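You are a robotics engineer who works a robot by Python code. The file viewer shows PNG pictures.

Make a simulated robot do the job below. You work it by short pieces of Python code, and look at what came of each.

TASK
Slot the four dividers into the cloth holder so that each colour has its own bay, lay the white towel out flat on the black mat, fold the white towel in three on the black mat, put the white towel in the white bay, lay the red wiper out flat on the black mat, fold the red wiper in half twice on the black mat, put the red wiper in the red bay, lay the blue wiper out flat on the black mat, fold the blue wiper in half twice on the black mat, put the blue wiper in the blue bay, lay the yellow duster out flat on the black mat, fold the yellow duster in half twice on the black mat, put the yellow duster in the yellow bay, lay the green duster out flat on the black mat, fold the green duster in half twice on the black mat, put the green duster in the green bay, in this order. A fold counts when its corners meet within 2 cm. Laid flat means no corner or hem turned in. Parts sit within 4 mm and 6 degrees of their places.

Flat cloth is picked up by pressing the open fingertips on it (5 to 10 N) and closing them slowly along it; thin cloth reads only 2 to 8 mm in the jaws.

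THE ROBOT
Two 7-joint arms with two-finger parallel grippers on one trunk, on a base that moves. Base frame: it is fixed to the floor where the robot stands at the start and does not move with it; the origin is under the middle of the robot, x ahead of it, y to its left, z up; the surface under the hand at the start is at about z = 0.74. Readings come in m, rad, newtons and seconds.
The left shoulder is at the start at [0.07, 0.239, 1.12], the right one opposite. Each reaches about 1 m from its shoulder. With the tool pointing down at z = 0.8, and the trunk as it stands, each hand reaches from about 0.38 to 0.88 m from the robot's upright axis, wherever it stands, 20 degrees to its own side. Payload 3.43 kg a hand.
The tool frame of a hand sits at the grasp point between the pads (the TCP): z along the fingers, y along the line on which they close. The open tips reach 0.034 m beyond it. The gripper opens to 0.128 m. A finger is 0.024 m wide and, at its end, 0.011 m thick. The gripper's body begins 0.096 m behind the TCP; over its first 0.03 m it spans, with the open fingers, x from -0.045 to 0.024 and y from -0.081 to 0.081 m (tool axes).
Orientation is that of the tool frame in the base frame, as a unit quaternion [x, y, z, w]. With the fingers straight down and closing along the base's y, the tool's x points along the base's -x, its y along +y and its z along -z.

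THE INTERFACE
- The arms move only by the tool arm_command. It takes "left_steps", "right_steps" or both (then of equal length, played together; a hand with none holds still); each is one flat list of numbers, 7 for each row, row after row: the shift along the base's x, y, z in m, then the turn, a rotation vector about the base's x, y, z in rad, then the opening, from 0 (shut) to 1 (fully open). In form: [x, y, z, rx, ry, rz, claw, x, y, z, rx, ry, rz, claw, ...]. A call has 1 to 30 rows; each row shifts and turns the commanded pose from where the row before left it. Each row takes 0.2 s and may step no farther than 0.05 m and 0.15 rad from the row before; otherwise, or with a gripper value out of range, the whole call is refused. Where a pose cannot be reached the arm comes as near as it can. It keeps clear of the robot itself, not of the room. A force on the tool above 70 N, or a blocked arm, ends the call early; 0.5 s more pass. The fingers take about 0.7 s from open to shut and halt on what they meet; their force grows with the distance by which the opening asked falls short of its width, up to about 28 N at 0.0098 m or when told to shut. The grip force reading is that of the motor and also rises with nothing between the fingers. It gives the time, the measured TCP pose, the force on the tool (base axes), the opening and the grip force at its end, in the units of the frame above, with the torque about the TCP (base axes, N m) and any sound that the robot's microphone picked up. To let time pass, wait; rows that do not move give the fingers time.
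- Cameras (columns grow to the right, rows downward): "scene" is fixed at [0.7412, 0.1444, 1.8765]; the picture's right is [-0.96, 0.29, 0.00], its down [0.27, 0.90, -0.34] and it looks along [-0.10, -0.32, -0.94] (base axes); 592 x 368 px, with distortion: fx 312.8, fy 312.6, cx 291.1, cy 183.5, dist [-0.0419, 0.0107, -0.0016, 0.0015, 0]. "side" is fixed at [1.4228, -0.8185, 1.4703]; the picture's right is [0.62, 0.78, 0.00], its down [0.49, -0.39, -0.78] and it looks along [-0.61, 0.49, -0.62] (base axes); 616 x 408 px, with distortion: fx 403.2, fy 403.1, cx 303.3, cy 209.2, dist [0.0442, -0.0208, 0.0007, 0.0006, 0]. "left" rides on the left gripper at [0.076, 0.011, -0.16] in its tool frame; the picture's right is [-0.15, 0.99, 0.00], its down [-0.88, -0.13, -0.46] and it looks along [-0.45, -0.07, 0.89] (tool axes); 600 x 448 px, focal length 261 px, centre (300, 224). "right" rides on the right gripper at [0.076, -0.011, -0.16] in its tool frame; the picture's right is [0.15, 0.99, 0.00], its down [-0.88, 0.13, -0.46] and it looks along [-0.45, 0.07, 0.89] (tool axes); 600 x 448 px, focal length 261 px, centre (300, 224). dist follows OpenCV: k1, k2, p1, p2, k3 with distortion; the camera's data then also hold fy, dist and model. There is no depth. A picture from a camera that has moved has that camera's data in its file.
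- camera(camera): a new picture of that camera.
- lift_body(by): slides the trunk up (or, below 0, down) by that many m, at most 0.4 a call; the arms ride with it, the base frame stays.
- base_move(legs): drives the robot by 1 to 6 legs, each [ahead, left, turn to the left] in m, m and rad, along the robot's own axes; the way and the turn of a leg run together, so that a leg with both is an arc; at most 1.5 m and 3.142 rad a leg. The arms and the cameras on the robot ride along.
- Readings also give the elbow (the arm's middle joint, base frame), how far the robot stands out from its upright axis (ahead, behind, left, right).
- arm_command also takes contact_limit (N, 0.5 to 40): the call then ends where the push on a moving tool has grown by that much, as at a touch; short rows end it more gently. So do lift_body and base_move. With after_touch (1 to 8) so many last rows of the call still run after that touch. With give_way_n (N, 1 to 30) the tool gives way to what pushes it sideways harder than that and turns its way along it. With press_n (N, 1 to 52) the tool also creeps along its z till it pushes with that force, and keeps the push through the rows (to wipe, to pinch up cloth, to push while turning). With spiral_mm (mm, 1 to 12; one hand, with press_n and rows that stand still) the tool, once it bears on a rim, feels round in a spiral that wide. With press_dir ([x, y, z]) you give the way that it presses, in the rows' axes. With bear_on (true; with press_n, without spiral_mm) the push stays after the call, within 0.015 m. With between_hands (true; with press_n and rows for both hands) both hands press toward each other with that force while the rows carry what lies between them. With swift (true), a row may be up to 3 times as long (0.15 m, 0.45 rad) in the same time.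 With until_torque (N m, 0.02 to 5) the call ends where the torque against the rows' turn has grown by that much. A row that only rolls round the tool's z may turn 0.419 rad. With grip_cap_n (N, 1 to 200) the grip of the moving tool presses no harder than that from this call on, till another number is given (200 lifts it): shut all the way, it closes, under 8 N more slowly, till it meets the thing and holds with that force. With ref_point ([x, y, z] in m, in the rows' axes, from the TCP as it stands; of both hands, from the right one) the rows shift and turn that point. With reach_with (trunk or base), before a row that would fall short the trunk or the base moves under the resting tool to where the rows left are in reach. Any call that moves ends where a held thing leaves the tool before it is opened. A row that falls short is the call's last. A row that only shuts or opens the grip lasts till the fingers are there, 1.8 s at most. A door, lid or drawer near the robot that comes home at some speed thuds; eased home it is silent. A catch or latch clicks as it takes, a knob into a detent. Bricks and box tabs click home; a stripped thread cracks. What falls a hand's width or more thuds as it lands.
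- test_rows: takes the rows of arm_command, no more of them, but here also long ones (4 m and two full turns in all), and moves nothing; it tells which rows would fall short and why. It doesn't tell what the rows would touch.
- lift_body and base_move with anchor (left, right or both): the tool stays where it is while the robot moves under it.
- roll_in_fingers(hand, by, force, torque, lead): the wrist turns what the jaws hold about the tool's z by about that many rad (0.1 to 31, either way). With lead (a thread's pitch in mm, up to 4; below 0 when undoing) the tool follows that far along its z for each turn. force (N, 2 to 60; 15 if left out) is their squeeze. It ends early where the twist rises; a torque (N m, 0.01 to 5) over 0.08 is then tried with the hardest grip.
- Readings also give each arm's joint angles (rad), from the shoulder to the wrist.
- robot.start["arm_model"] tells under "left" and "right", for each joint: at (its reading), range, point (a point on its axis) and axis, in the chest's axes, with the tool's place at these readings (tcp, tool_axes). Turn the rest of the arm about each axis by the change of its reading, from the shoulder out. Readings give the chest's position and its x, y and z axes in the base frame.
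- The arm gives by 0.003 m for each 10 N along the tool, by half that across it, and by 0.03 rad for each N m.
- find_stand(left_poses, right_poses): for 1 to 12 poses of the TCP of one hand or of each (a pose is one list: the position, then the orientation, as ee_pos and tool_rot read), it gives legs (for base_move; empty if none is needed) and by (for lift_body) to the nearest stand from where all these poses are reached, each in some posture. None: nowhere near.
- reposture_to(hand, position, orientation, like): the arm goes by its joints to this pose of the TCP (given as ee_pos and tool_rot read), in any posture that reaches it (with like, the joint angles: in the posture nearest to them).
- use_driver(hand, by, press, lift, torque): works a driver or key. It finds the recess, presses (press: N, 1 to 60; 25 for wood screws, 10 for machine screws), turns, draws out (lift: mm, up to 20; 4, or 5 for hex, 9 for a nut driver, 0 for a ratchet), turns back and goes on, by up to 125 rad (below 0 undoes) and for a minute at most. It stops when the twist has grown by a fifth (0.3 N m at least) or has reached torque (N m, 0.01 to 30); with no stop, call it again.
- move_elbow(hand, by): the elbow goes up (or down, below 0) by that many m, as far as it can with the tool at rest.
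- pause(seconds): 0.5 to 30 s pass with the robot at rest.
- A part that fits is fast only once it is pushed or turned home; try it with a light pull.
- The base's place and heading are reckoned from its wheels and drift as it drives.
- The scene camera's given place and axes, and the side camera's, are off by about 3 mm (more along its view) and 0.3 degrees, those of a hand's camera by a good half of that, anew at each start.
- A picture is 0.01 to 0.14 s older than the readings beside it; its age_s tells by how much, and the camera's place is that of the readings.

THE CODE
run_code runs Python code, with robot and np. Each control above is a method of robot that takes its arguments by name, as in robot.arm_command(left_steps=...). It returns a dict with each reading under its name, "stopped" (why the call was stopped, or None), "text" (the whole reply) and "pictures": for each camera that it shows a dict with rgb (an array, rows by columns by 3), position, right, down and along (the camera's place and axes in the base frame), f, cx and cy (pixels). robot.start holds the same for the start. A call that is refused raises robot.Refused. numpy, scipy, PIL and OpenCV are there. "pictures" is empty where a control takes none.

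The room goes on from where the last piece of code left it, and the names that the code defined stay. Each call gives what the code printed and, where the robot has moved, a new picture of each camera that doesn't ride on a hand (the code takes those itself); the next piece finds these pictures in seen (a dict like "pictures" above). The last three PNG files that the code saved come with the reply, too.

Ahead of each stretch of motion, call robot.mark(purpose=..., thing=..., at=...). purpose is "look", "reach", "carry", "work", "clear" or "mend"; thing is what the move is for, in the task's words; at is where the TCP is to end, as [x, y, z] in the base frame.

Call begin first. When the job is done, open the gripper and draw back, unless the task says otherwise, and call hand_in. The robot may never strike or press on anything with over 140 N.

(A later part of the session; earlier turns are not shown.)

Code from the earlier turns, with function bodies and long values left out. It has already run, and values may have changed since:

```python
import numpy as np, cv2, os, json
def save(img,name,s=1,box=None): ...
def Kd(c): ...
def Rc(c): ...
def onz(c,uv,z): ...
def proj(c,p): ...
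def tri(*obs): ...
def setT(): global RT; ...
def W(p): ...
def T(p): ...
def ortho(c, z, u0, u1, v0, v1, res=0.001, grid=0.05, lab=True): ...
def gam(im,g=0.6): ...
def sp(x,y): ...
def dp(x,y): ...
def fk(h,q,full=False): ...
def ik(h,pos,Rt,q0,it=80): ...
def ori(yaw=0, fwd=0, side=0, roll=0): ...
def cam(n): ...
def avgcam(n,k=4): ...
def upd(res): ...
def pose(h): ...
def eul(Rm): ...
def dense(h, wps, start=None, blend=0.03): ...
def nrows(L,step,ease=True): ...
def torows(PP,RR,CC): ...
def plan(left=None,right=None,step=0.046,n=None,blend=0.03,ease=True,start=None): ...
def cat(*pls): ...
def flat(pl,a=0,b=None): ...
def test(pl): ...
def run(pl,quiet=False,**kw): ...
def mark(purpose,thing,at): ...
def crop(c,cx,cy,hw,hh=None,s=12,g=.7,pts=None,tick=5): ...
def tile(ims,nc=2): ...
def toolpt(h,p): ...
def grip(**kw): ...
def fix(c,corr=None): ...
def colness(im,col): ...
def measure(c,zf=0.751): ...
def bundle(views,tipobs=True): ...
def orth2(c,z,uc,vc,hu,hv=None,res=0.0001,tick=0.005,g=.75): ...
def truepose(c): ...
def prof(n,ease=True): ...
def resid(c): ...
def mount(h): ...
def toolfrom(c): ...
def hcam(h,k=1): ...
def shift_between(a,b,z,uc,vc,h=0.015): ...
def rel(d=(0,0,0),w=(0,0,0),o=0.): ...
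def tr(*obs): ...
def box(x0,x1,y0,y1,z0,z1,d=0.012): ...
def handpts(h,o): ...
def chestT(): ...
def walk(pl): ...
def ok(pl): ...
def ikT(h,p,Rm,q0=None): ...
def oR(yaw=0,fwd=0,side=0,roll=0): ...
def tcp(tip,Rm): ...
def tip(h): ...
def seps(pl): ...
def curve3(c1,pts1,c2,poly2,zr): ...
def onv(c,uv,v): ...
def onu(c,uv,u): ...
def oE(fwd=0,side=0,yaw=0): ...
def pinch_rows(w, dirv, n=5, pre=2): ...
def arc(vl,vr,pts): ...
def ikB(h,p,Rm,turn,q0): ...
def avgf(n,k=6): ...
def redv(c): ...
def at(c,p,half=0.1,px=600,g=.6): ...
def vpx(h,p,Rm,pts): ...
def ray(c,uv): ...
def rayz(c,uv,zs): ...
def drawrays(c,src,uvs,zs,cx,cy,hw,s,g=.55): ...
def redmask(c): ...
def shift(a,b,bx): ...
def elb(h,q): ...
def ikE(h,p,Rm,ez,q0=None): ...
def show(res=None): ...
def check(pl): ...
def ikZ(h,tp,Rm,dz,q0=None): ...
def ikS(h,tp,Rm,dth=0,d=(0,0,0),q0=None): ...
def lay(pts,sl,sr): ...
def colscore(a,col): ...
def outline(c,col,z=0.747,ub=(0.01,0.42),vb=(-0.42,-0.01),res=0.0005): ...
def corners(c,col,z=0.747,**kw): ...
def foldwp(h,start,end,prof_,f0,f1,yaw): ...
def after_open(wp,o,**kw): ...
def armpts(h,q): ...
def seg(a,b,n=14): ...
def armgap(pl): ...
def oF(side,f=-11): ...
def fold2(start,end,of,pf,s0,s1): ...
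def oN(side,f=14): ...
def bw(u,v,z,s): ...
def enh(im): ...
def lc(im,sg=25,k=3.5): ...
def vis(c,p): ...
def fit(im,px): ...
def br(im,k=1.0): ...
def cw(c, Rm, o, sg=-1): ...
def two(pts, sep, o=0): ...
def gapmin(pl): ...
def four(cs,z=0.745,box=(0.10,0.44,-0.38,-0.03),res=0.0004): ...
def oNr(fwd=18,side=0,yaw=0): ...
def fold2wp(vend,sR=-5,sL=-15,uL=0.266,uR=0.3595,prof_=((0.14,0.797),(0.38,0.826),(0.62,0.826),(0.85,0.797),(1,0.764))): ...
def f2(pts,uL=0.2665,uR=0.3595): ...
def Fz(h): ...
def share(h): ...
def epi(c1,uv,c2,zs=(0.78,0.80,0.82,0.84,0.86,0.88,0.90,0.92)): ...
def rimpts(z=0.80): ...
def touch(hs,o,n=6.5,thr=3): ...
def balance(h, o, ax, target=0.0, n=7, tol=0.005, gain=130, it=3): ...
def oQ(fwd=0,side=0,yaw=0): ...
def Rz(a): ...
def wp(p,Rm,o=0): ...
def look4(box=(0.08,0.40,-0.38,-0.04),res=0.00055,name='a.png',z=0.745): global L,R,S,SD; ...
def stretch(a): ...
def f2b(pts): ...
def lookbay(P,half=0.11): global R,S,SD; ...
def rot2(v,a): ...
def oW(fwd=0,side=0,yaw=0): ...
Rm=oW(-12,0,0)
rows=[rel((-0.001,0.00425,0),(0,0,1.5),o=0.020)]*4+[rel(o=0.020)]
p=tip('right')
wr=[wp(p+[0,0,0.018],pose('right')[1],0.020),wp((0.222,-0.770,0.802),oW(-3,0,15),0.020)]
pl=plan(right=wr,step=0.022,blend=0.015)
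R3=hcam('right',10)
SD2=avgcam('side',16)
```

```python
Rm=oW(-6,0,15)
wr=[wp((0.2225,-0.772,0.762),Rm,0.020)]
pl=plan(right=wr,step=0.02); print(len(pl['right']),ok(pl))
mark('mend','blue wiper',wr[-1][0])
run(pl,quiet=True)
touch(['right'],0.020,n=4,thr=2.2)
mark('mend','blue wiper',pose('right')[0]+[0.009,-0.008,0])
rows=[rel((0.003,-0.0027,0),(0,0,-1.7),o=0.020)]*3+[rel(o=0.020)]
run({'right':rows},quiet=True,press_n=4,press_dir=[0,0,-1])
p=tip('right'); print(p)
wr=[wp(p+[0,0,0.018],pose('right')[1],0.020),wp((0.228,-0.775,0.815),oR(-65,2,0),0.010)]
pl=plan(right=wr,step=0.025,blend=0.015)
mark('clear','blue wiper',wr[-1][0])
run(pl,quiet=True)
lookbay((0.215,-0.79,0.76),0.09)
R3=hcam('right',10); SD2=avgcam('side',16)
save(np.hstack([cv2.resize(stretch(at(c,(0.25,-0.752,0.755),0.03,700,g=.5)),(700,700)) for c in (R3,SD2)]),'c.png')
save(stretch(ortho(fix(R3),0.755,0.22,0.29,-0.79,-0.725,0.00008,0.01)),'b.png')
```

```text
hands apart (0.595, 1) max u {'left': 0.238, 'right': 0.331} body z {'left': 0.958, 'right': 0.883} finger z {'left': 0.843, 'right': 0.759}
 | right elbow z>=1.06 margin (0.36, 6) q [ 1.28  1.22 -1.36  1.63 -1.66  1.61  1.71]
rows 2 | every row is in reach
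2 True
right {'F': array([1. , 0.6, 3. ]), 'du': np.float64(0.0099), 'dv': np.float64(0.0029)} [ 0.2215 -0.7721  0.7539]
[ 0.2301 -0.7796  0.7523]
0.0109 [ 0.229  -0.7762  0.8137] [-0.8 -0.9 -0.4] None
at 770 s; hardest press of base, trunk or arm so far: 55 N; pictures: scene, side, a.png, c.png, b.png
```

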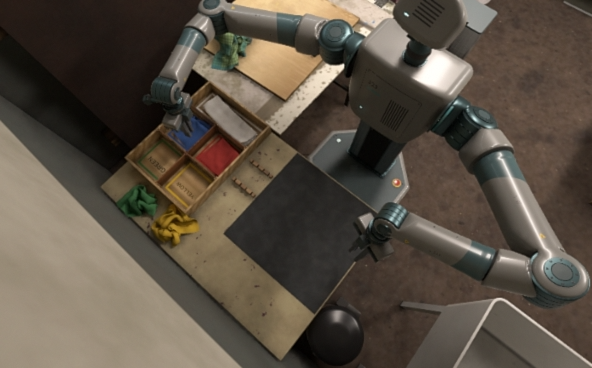

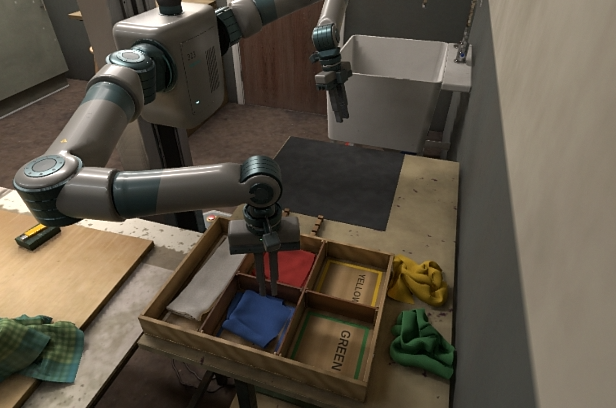

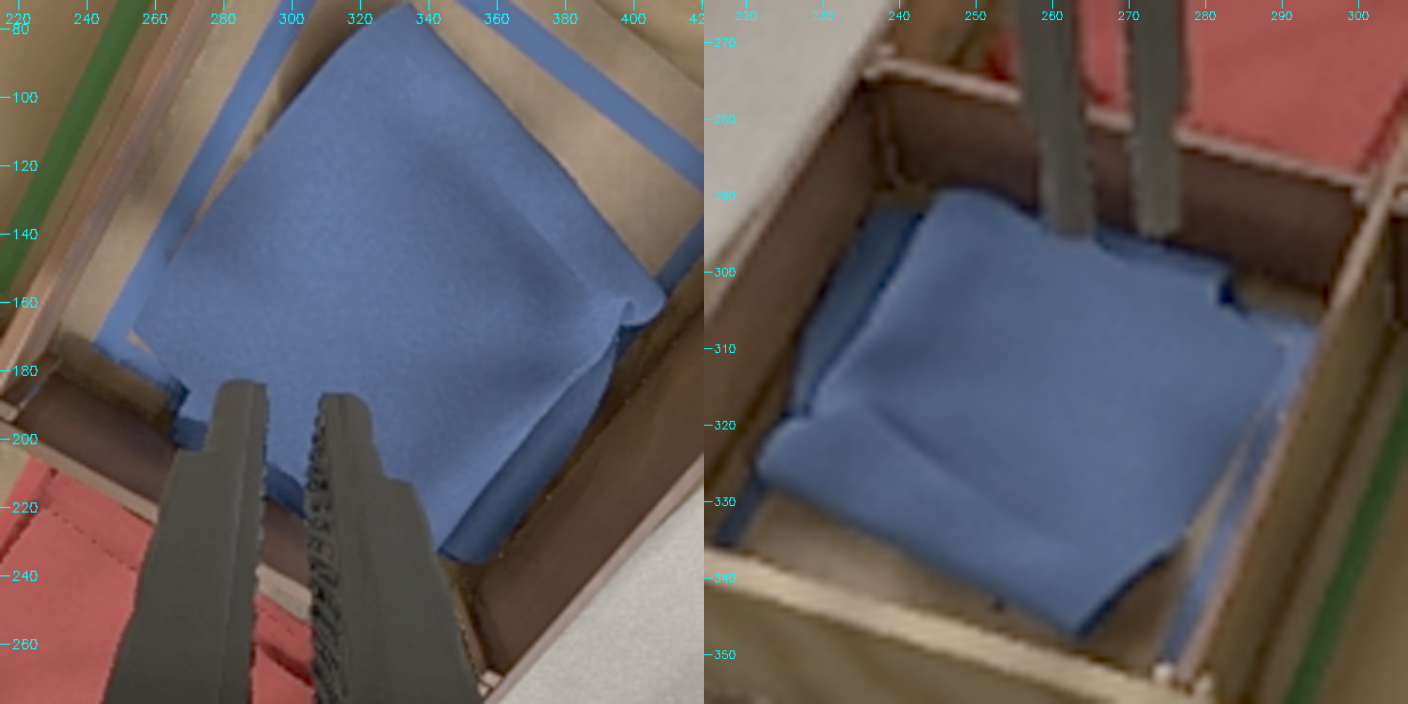

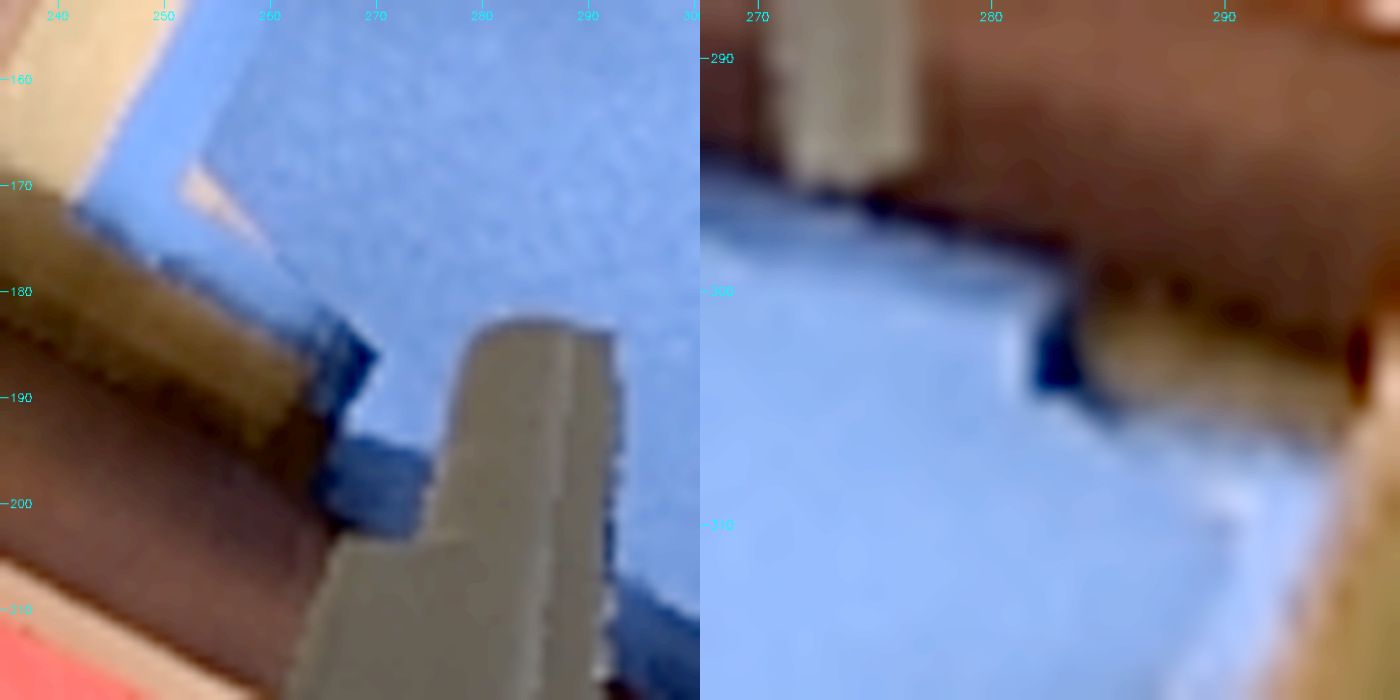

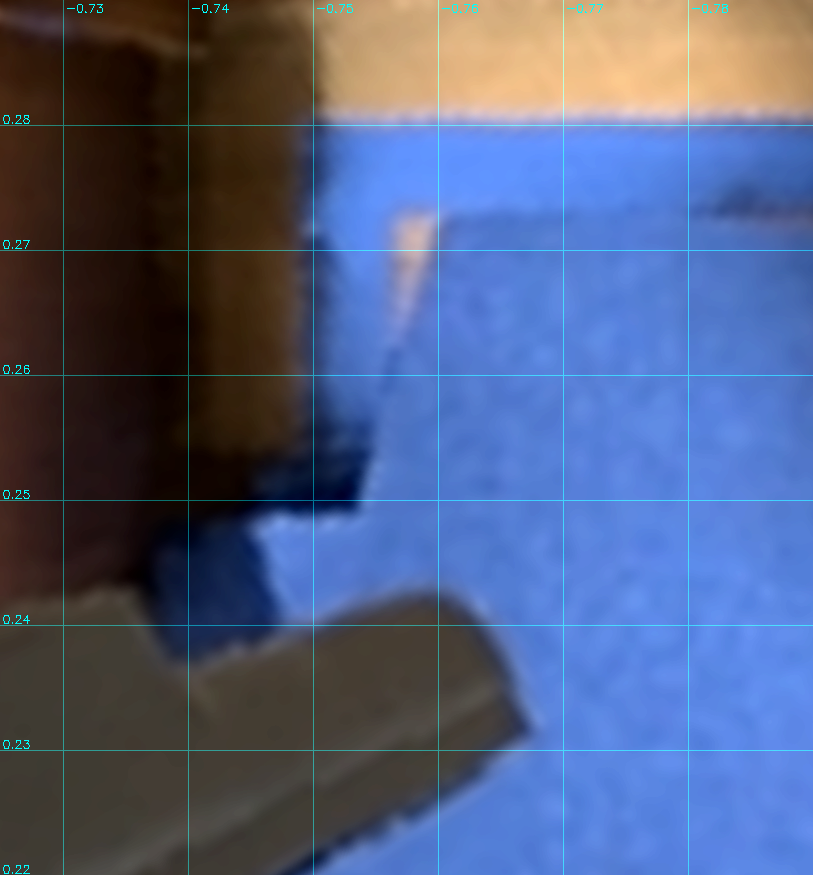

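```python
Rm=oW(-6,-10,4)
wr=[wp((0.223,-0.764,0.79),Rm,0.020),wp((0.2225,-0.7595,0.766),Rm,0.020)]
pl=plan(right=wr,step=0.025,blend=0.012); print(len(pl['right']),ok(pl))
mark('mend','blue wiper',wr[-1][0])
run(pl,quiet=True)
p,Rm_=pose('right'); t=tip('right')
cs=[t+sx*0.012*Rm_[:,0]+sy*0.021*Rm_[:,1] for sx in (-1,1) for sy in (-1,1)]
print(np.round(cs,4))
lookbay((0.235,-0.755,0.755),0.05)
```

```text
hands apart (0.542, 8) max u {'left': 0.238, 'right': 0.326} body z {'left': 0.958, 'right': 0.877} finger z {'left': 0.843, 'right': 0.761}
 | right elbow z>=1.05 margin (0.27, 6) q [ 1.27  1.17 -1.36  1.74 -1.8   1.7   2.04]
rows 8 | every row is in reach
8 True
[[ 0.2429 -0.7457  0.7618]
 [ 0.2012 -0.7487  0.7662]
 [ 0.245  -0.7692  0.766 ]
 [ 0.2033 -0.7722  0.7704]]
0.0208 [ 0.2231 -0.7589  0.7661] [-0.5 -0.5  0.3] None
at 772 s; hardest press of base, trunk or arm so far: 55 N; pictures: scene, side, a.png
```

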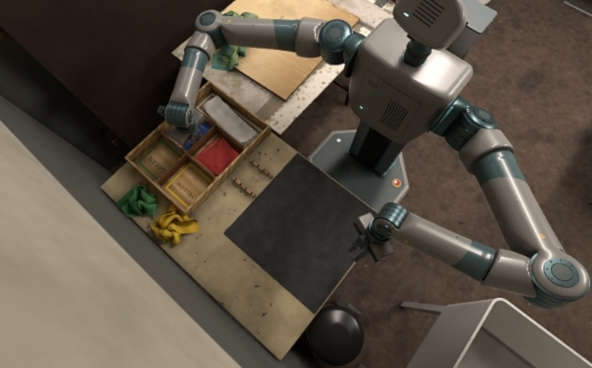

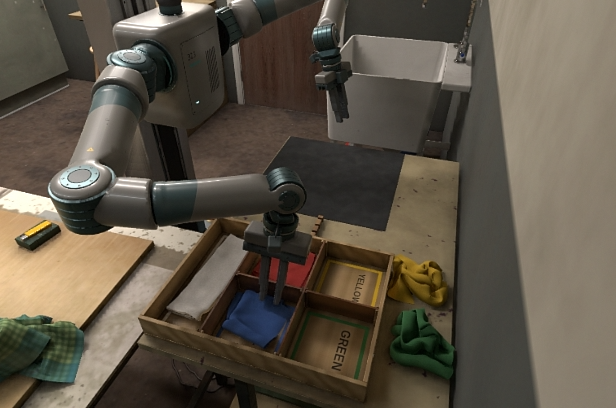

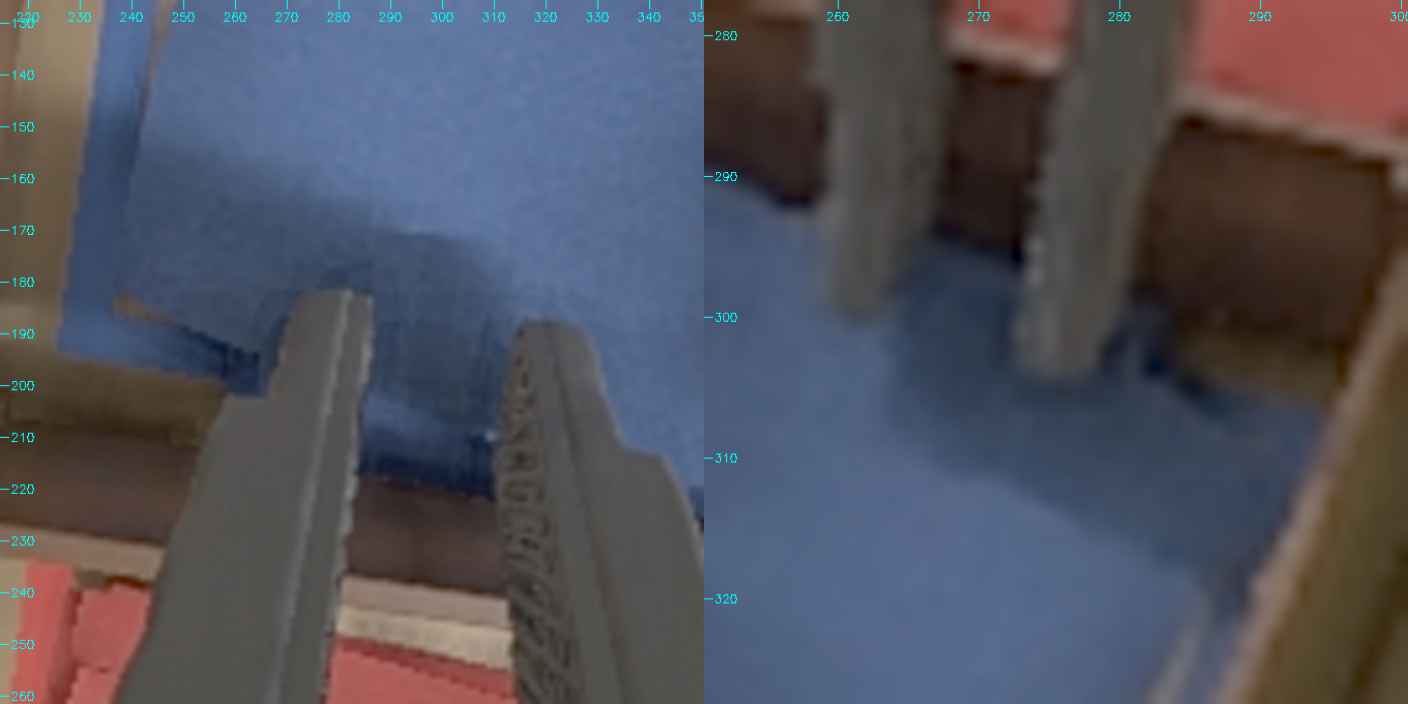

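```python
run({'right':[rel((0,0,-0.005),o=0.020)]},quiet=True)
touch(['right'],0.020,n=4,thr=2.2)
mark('mend','blue wiper',pose('right')[0]+[0.013,-0.010,0])
rows=[rel((0.00325,-0.0025,0),o=0.020)]*4+[rel(o=0.020)]
run({'right':rows},quiet=True,press_n=4,press_dir=[0,0,-1])
p=tip('right'); print(p,share('right'))
wr=[wp(p+[0,-0.001,0.016],pose('right')[1],0.020),wp((0.232,-0.788,0.785),oW(-10,-2,2),0.020)]
pl=plan(right=wr,step=0.02,blend=0.012)
mark('mend','blue wiper',wr[-1][0])
run(pl,quiet=True)
lookbay((0.215,-0.79,0.76),0.09)
R3=hcam('right',10); SD2=avgcam('side',16)
save(np.hstack([cv2.resize(stretch(at(c,(0.25,-0.752,0.755),0.03,700,g=.5)),(700,700)) for c in (R3,SD2)]),'c.png')
save(stretch(ortho(fix(R3),0.755,0.22,0.29,-0.79,-0.725,0.00008,0.01)),'b.png')
```

```text
right {'F': array([-0.8, -1.2,  4.9]), 'du': np.float64(0.0184), 'dv': np.float64(0.0147)} [ 0.2232 -0.759   0.7538]
[ 0.2358 -0.7681  0.7533] {'F': array([-1.2,  2.4,  3.2]), 'du': np.float64(0.0225), 'dv': np.float64(0.0032)}
0.0201 [ 0.2336 -0.7895  0.7831] [-0.3 -0.3  0.4] None
at 779 s; hardest press of base, trunk or arm so far: 55 N; pictures: scene, side, a.png, c.png, b.png
```

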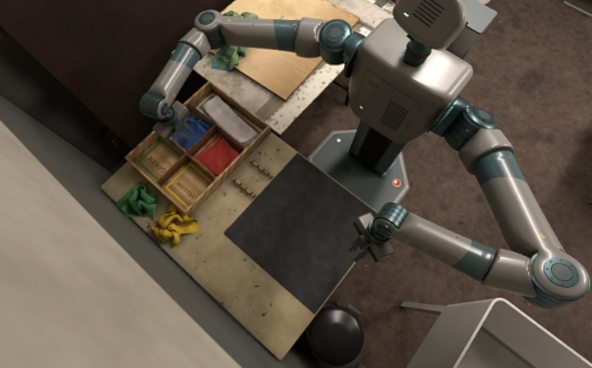

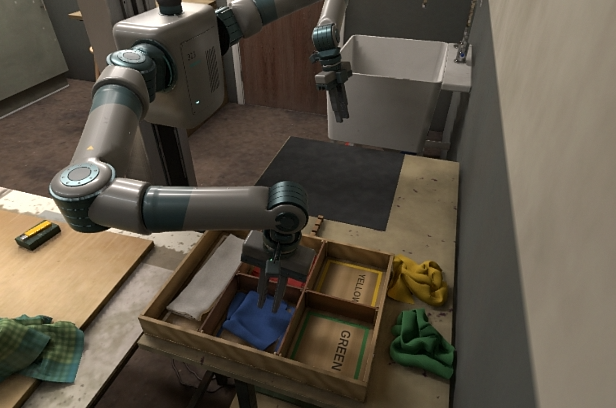

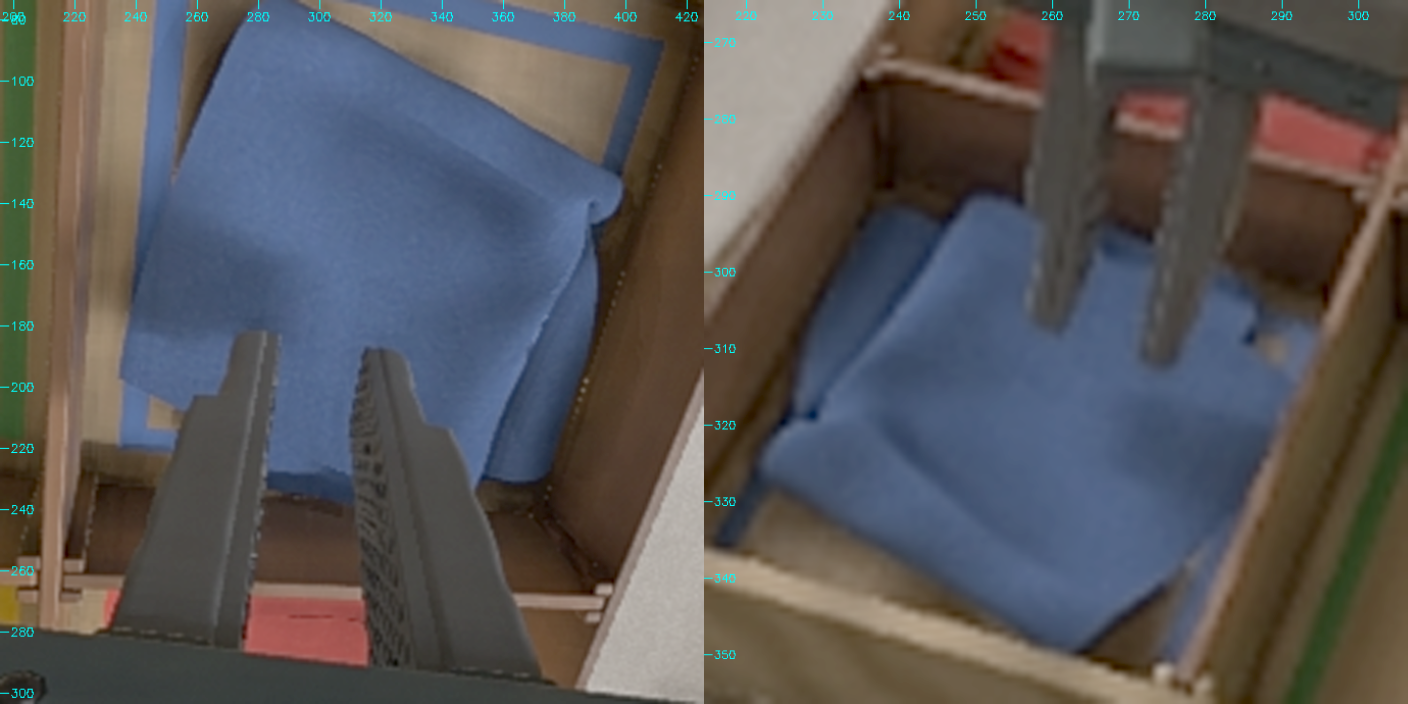

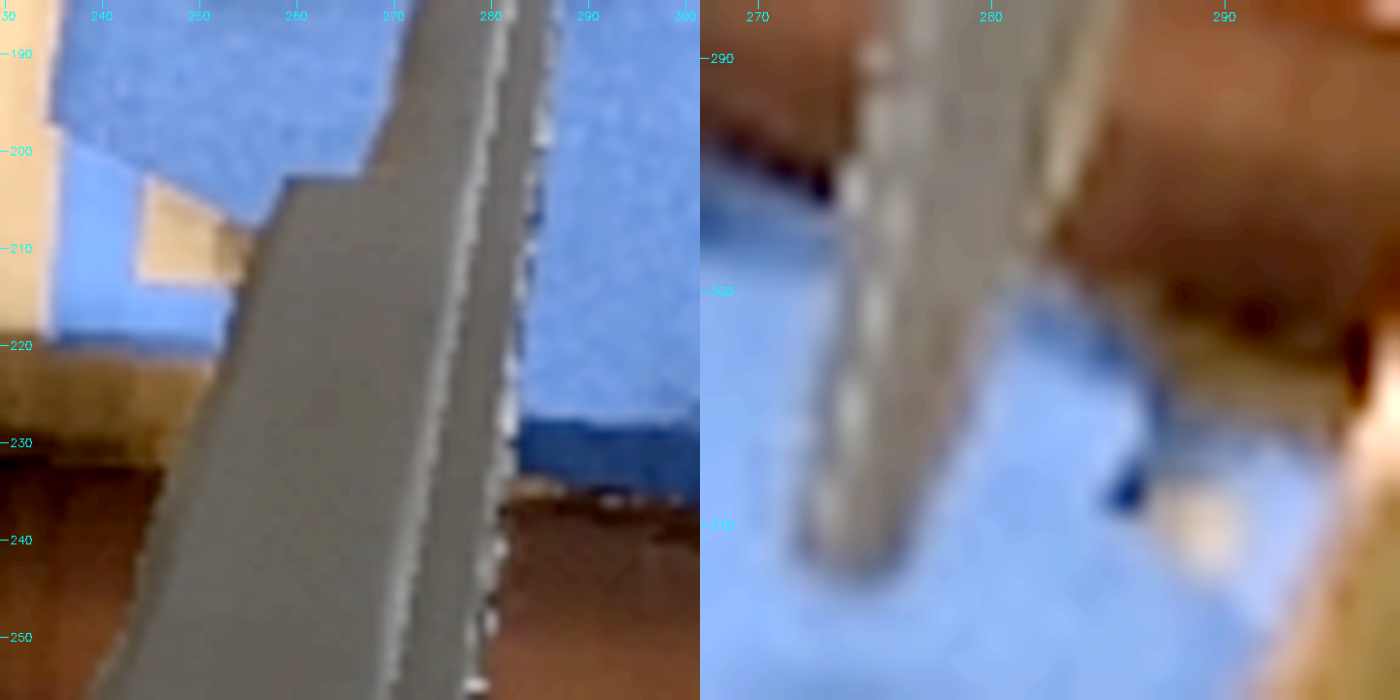

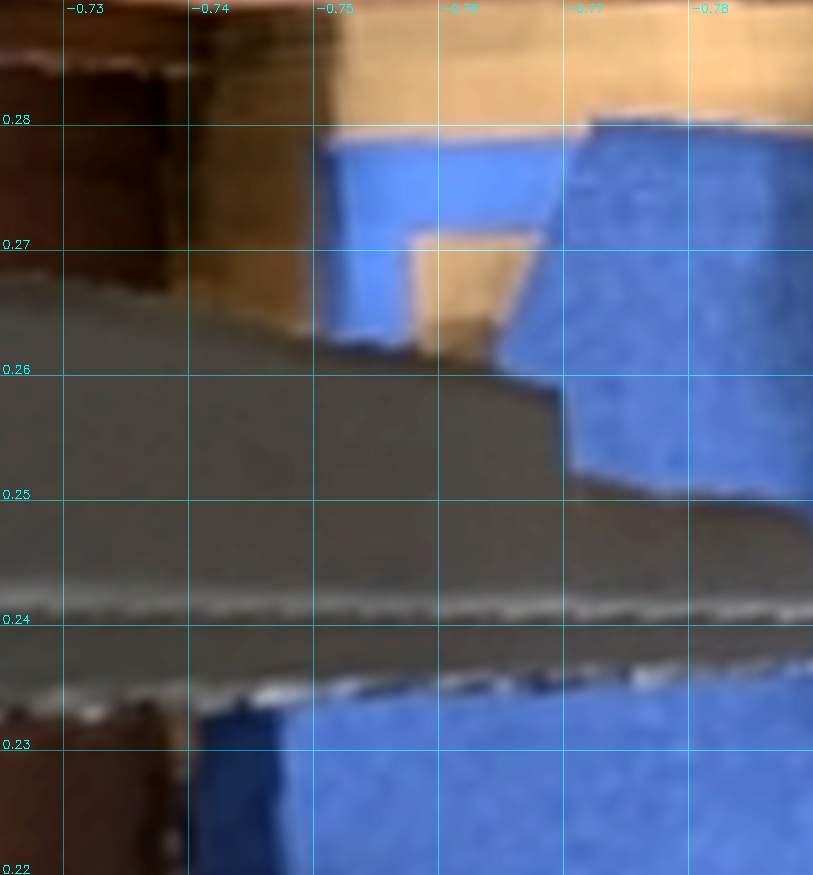

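```python
Rm=oR(-6,-11,0)
wr=[wp((0.248,-0.792,0.790),oR(-45,-10,0),0.010),wp((0.262,-0.793,0.780),Rm,0.004),wp((0.2645,-0.792,0.759),Rm,0.004)]
pl=plan(right=wr,step=0.044,blend=0.015); print(len(pl['right']),ok(pl))
mark('mend','blue wiper',wr[-1][0])
run(pl,quiet=True)
touch(['right'],0.004,n=3.5,thr=2)
lookbay((0.25,-0.77,0.755),0.06)
R3=hcam('right',6)
save(stretch(ortho(fix(R3),0.755,0.22,0.29,-0.79,-0.725,0.00008,0.01)),'b.png')
```

```text
hands apart (0.6, 12) max u {'left': 0.238, 'right': 0.41} body z {'left': 0.958, 'right': 0.881} finger z {'left': 0.843, 'right': 0.757}
 | right elbow z>=1.04 margin (0.26, 6) q [ 1.28  1.07 -1.31  1.31 -1.64  1.71  0.32]
rows 14 | every row is in reach
14 True
right {'F': array([0.6, 0.3, 2.1]), 'du': np.float64(0.001), 'dv': np.float64(-0.0083)} [ 0.2638 -0.7904  0.7517]
0.0039 [ 0.2638 -0.7904  0.7517] [0.6 0.3 2.1] None
at 784 s; hardest press of base, trunk or arm so far: 55 N; pictures: scene, side, a.png, b.png
```

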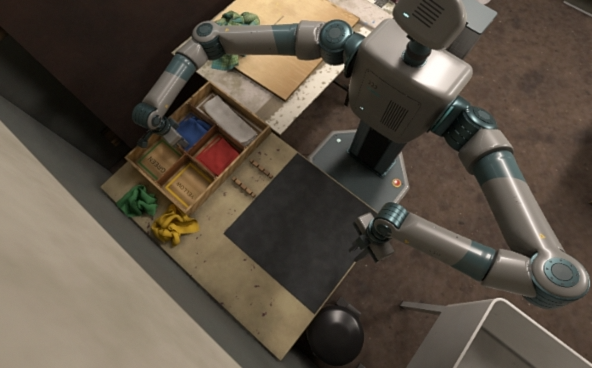

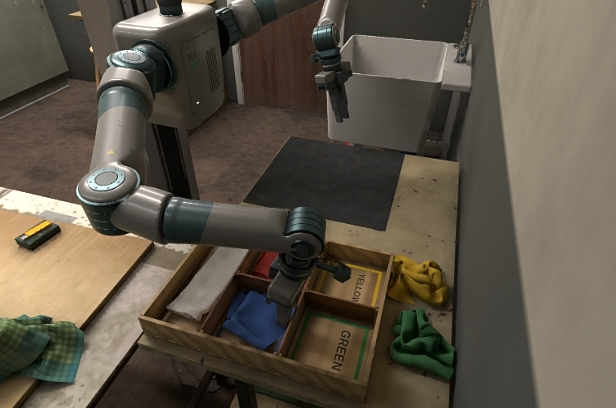

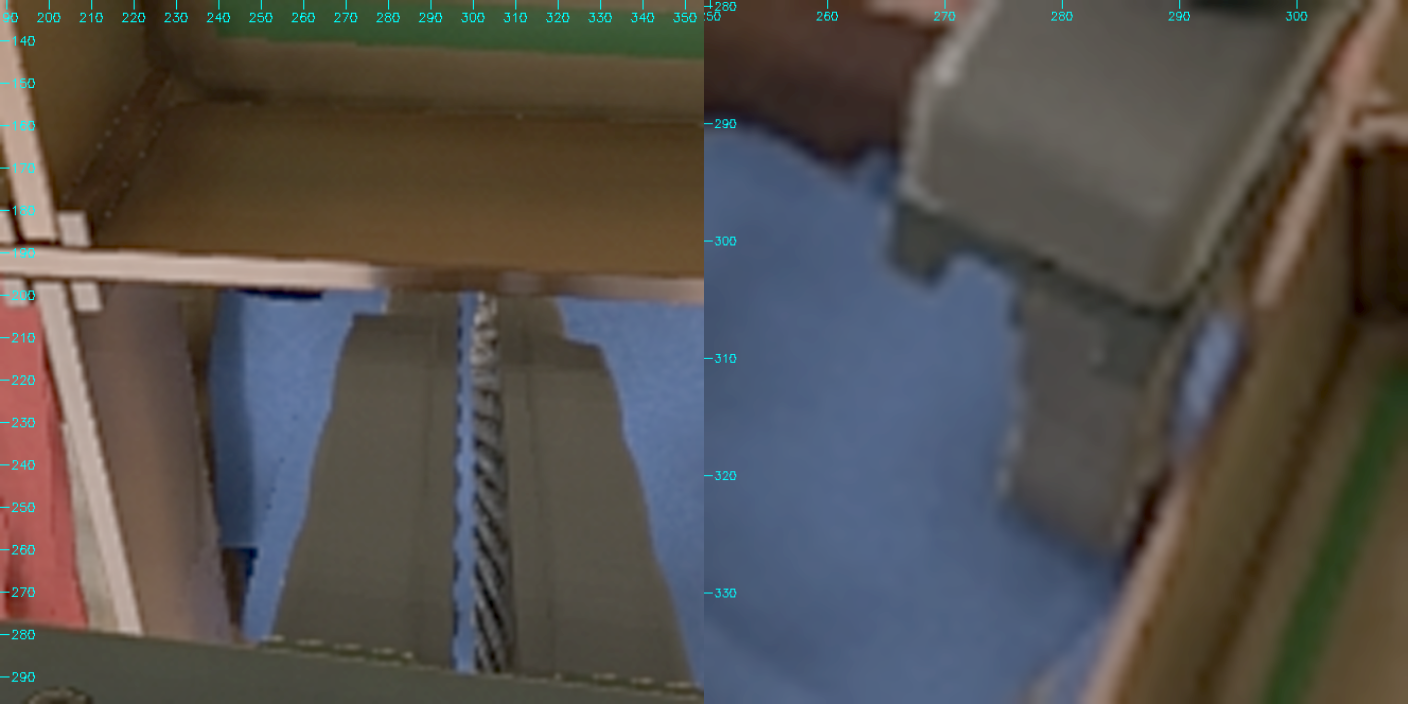

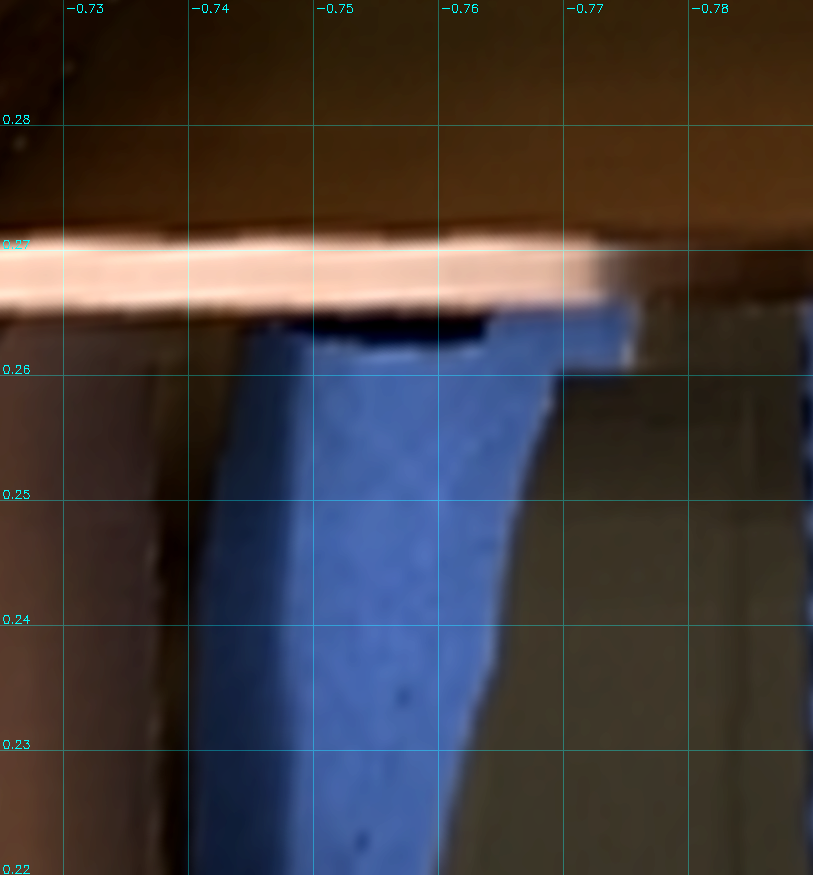

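```python
mark('mend','blue wiper',pose('right')[0]+[-0.014,0.020,0])
rows=[rel((-0.0028,0.004,0),(0,0,1.5),o=0.004)]*5+[rel(o=0.004)]
run({'right':rows},quiet=True,press_n=3.5,press_dir=[0,0,-1])
p=tip('right'); print(p,share('right'))
wr=[wp(p+[-0.002,0,0.018],pose('right')[1],0.004),wp((0.238,-0.785,0.812),oR(-15,6,0),0.004)]
pl=plan(right=wr,step=0.025,blend=0.012)
mark('clear','blue wiper',wr[-1][0])
run(pl,quiet=True)
lookbay((0.215,-0.79,0.76),0.09)
R3=hcam('right',10); SD2=avgcam('side',16)
save(np.hstack([cv2.resize(stretch(at(c,(0.25,-0.752,0.755),0.03,700,g=.5)),(700,700)) for c in (R3,SD2)]),'c.png')
save(stretch(ortho(fix(R3),0.755,0.22,0.29,-0.79,-0.725,0.00008,0.01)),'b.png')
```

```text
[ 0.2516 -0.772   0.7525] {'F': array([ 0.4, -1.4,  3.2]), 'du': np.float64(0.0113), 'dv': np.float64(0.0006)}
0.0039 [ 0.2367 -0.7844  0.8101] [ 0.2 -0.5 -0.5] None
at 788 s; hardest press of base, trunk or arm so far: 55 N; pictures: scene, side, a.png, c.png, b.png
```

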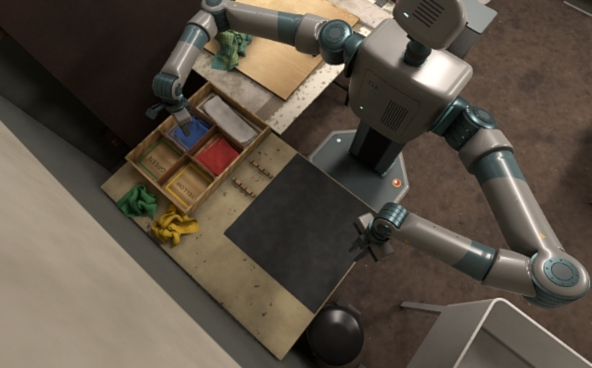

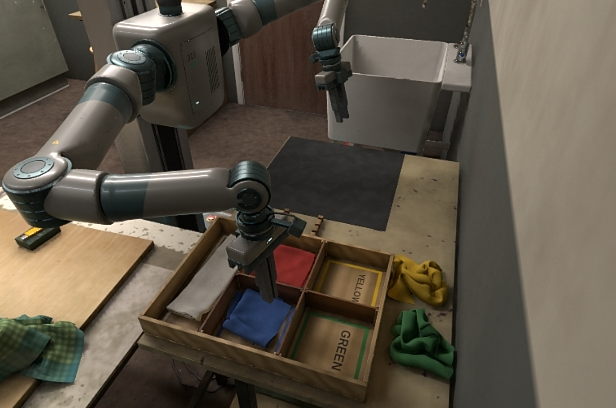

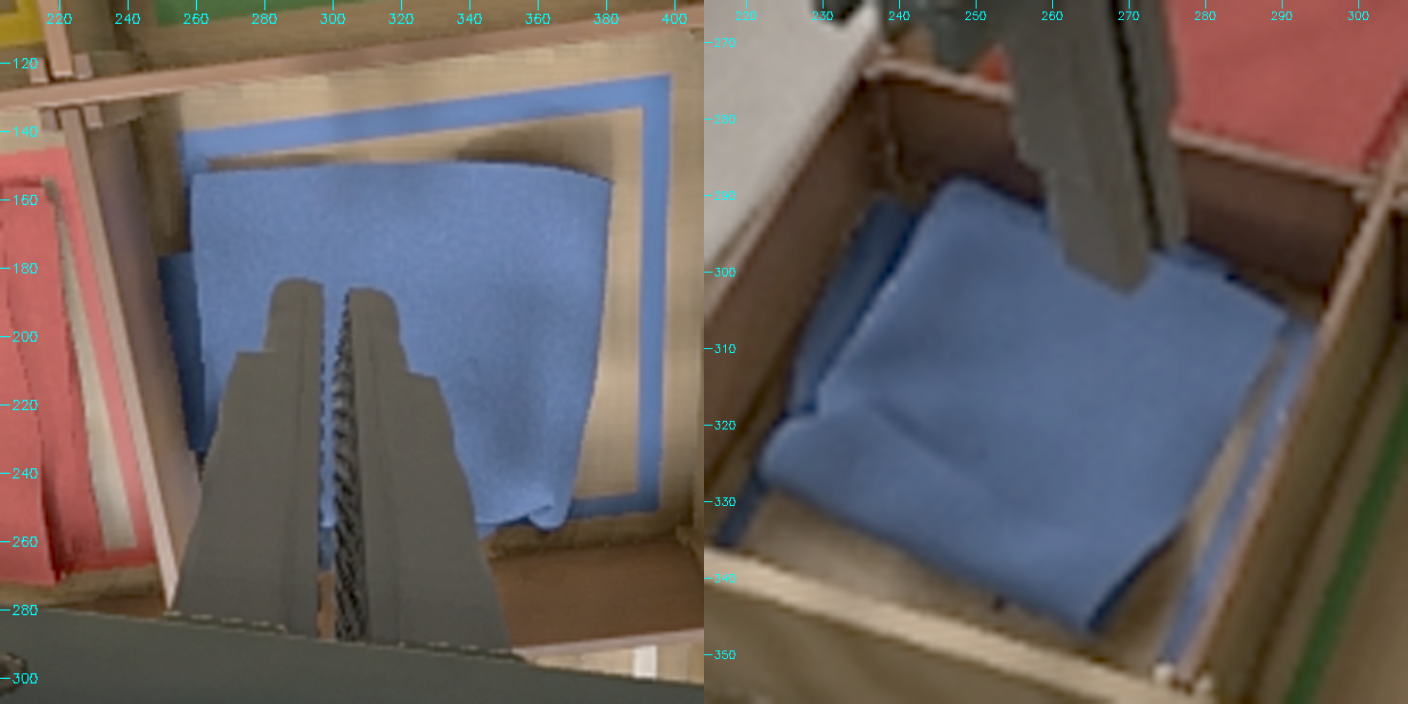

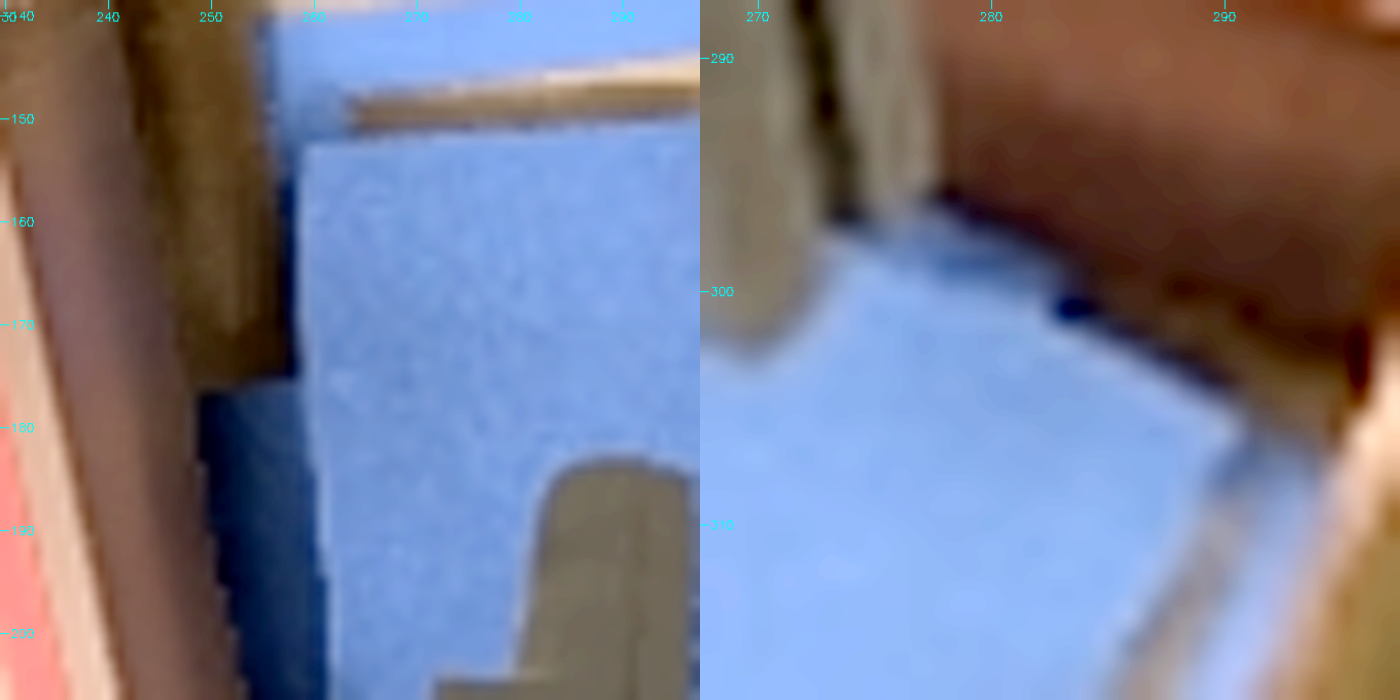

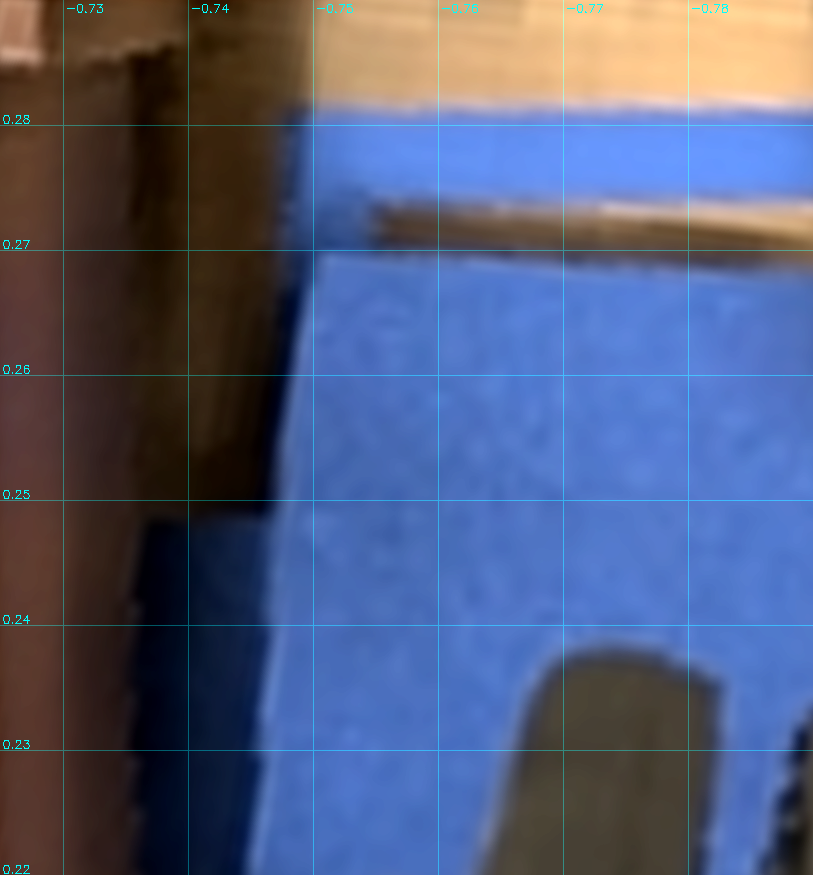

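```python
Rm=oW(-6,-8,4)
wr=[wp((0.228,-0.778,0.802),oR(-55,0,-4),0.02),wp((0.215,-0.769,0.785),Rm,0.040),wp((0.212,-0.767,0.763),Rm,0.040)]
pl=plan(right=wr,step=0.044,blend=0.015); print(len(pl['right']),ok(pl))
mark('mend','blue wiper',wr[-1][0])
run(pl,quiet=True)
touch(['right'],0.040,n=3.5,thr=2)
mark('mend','blue wiper',pose('right')[0]+[0.005,-0.012,0])
rows=[rel((0.00167,-0.004,0),(0,0,-1.5),o=0.040)]*3+[rel(o=0.040)]
run({'right':rows},quiet=True,press_n=3.5,press_dir=[0,0,-1])
p=tip('right'); print(p)
wr=[wp(p+[0,0,0.014],pose('right')[1],0.045),wp((0.216,-0.763,0.776),oW(-0.8,-11,4),0.050)]
pl=plan(right=wr,step=0.02,blend=0.01)
mark('mend','blue wiper',wr[-1][0])
run(pl,quiet=True)
lookbay((0.215,-0.77,0.76),0.075)
R3=hcam('right',8); SD2=avgcam('side',12)
save(np.hstack([stretch(ortho(fix(c),0.755,0.14,0.29,-0.80,-0.725,0.00016,0.01)) for c in (R3,SD2)]),'b.png')
```

```text
hands apart (0.557, 12) max u {'left': 0.238, 'right': 0.331} body z {'left': 0.958, 'right': 0.876} finger z {'left': 0.843, 'right': 0.758}
 | right elbow z>=1.05 margin (0.28, 6) q [ 1.22  1.21 -1.3   1.74 -1.78  1.69  2.  ]
rows 12 | every row is in reach
12 True
right {'F': array([0.4, 1.2, 3.7]), 'du': np.float64(0.0302), 'dv': np.float64(0.0066)} [ 0.2119 -0.767   0.7564]
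[ 0.2162 -0.7765  0.7552]
0.0505 [ 0.215  -0.7656  0.7739] [-0.2 -0.7 -0.4] None
at 795 s; hardest press of base, trunk or arm so far: 55 N; pictures: scene, side, a.png, b.png
```

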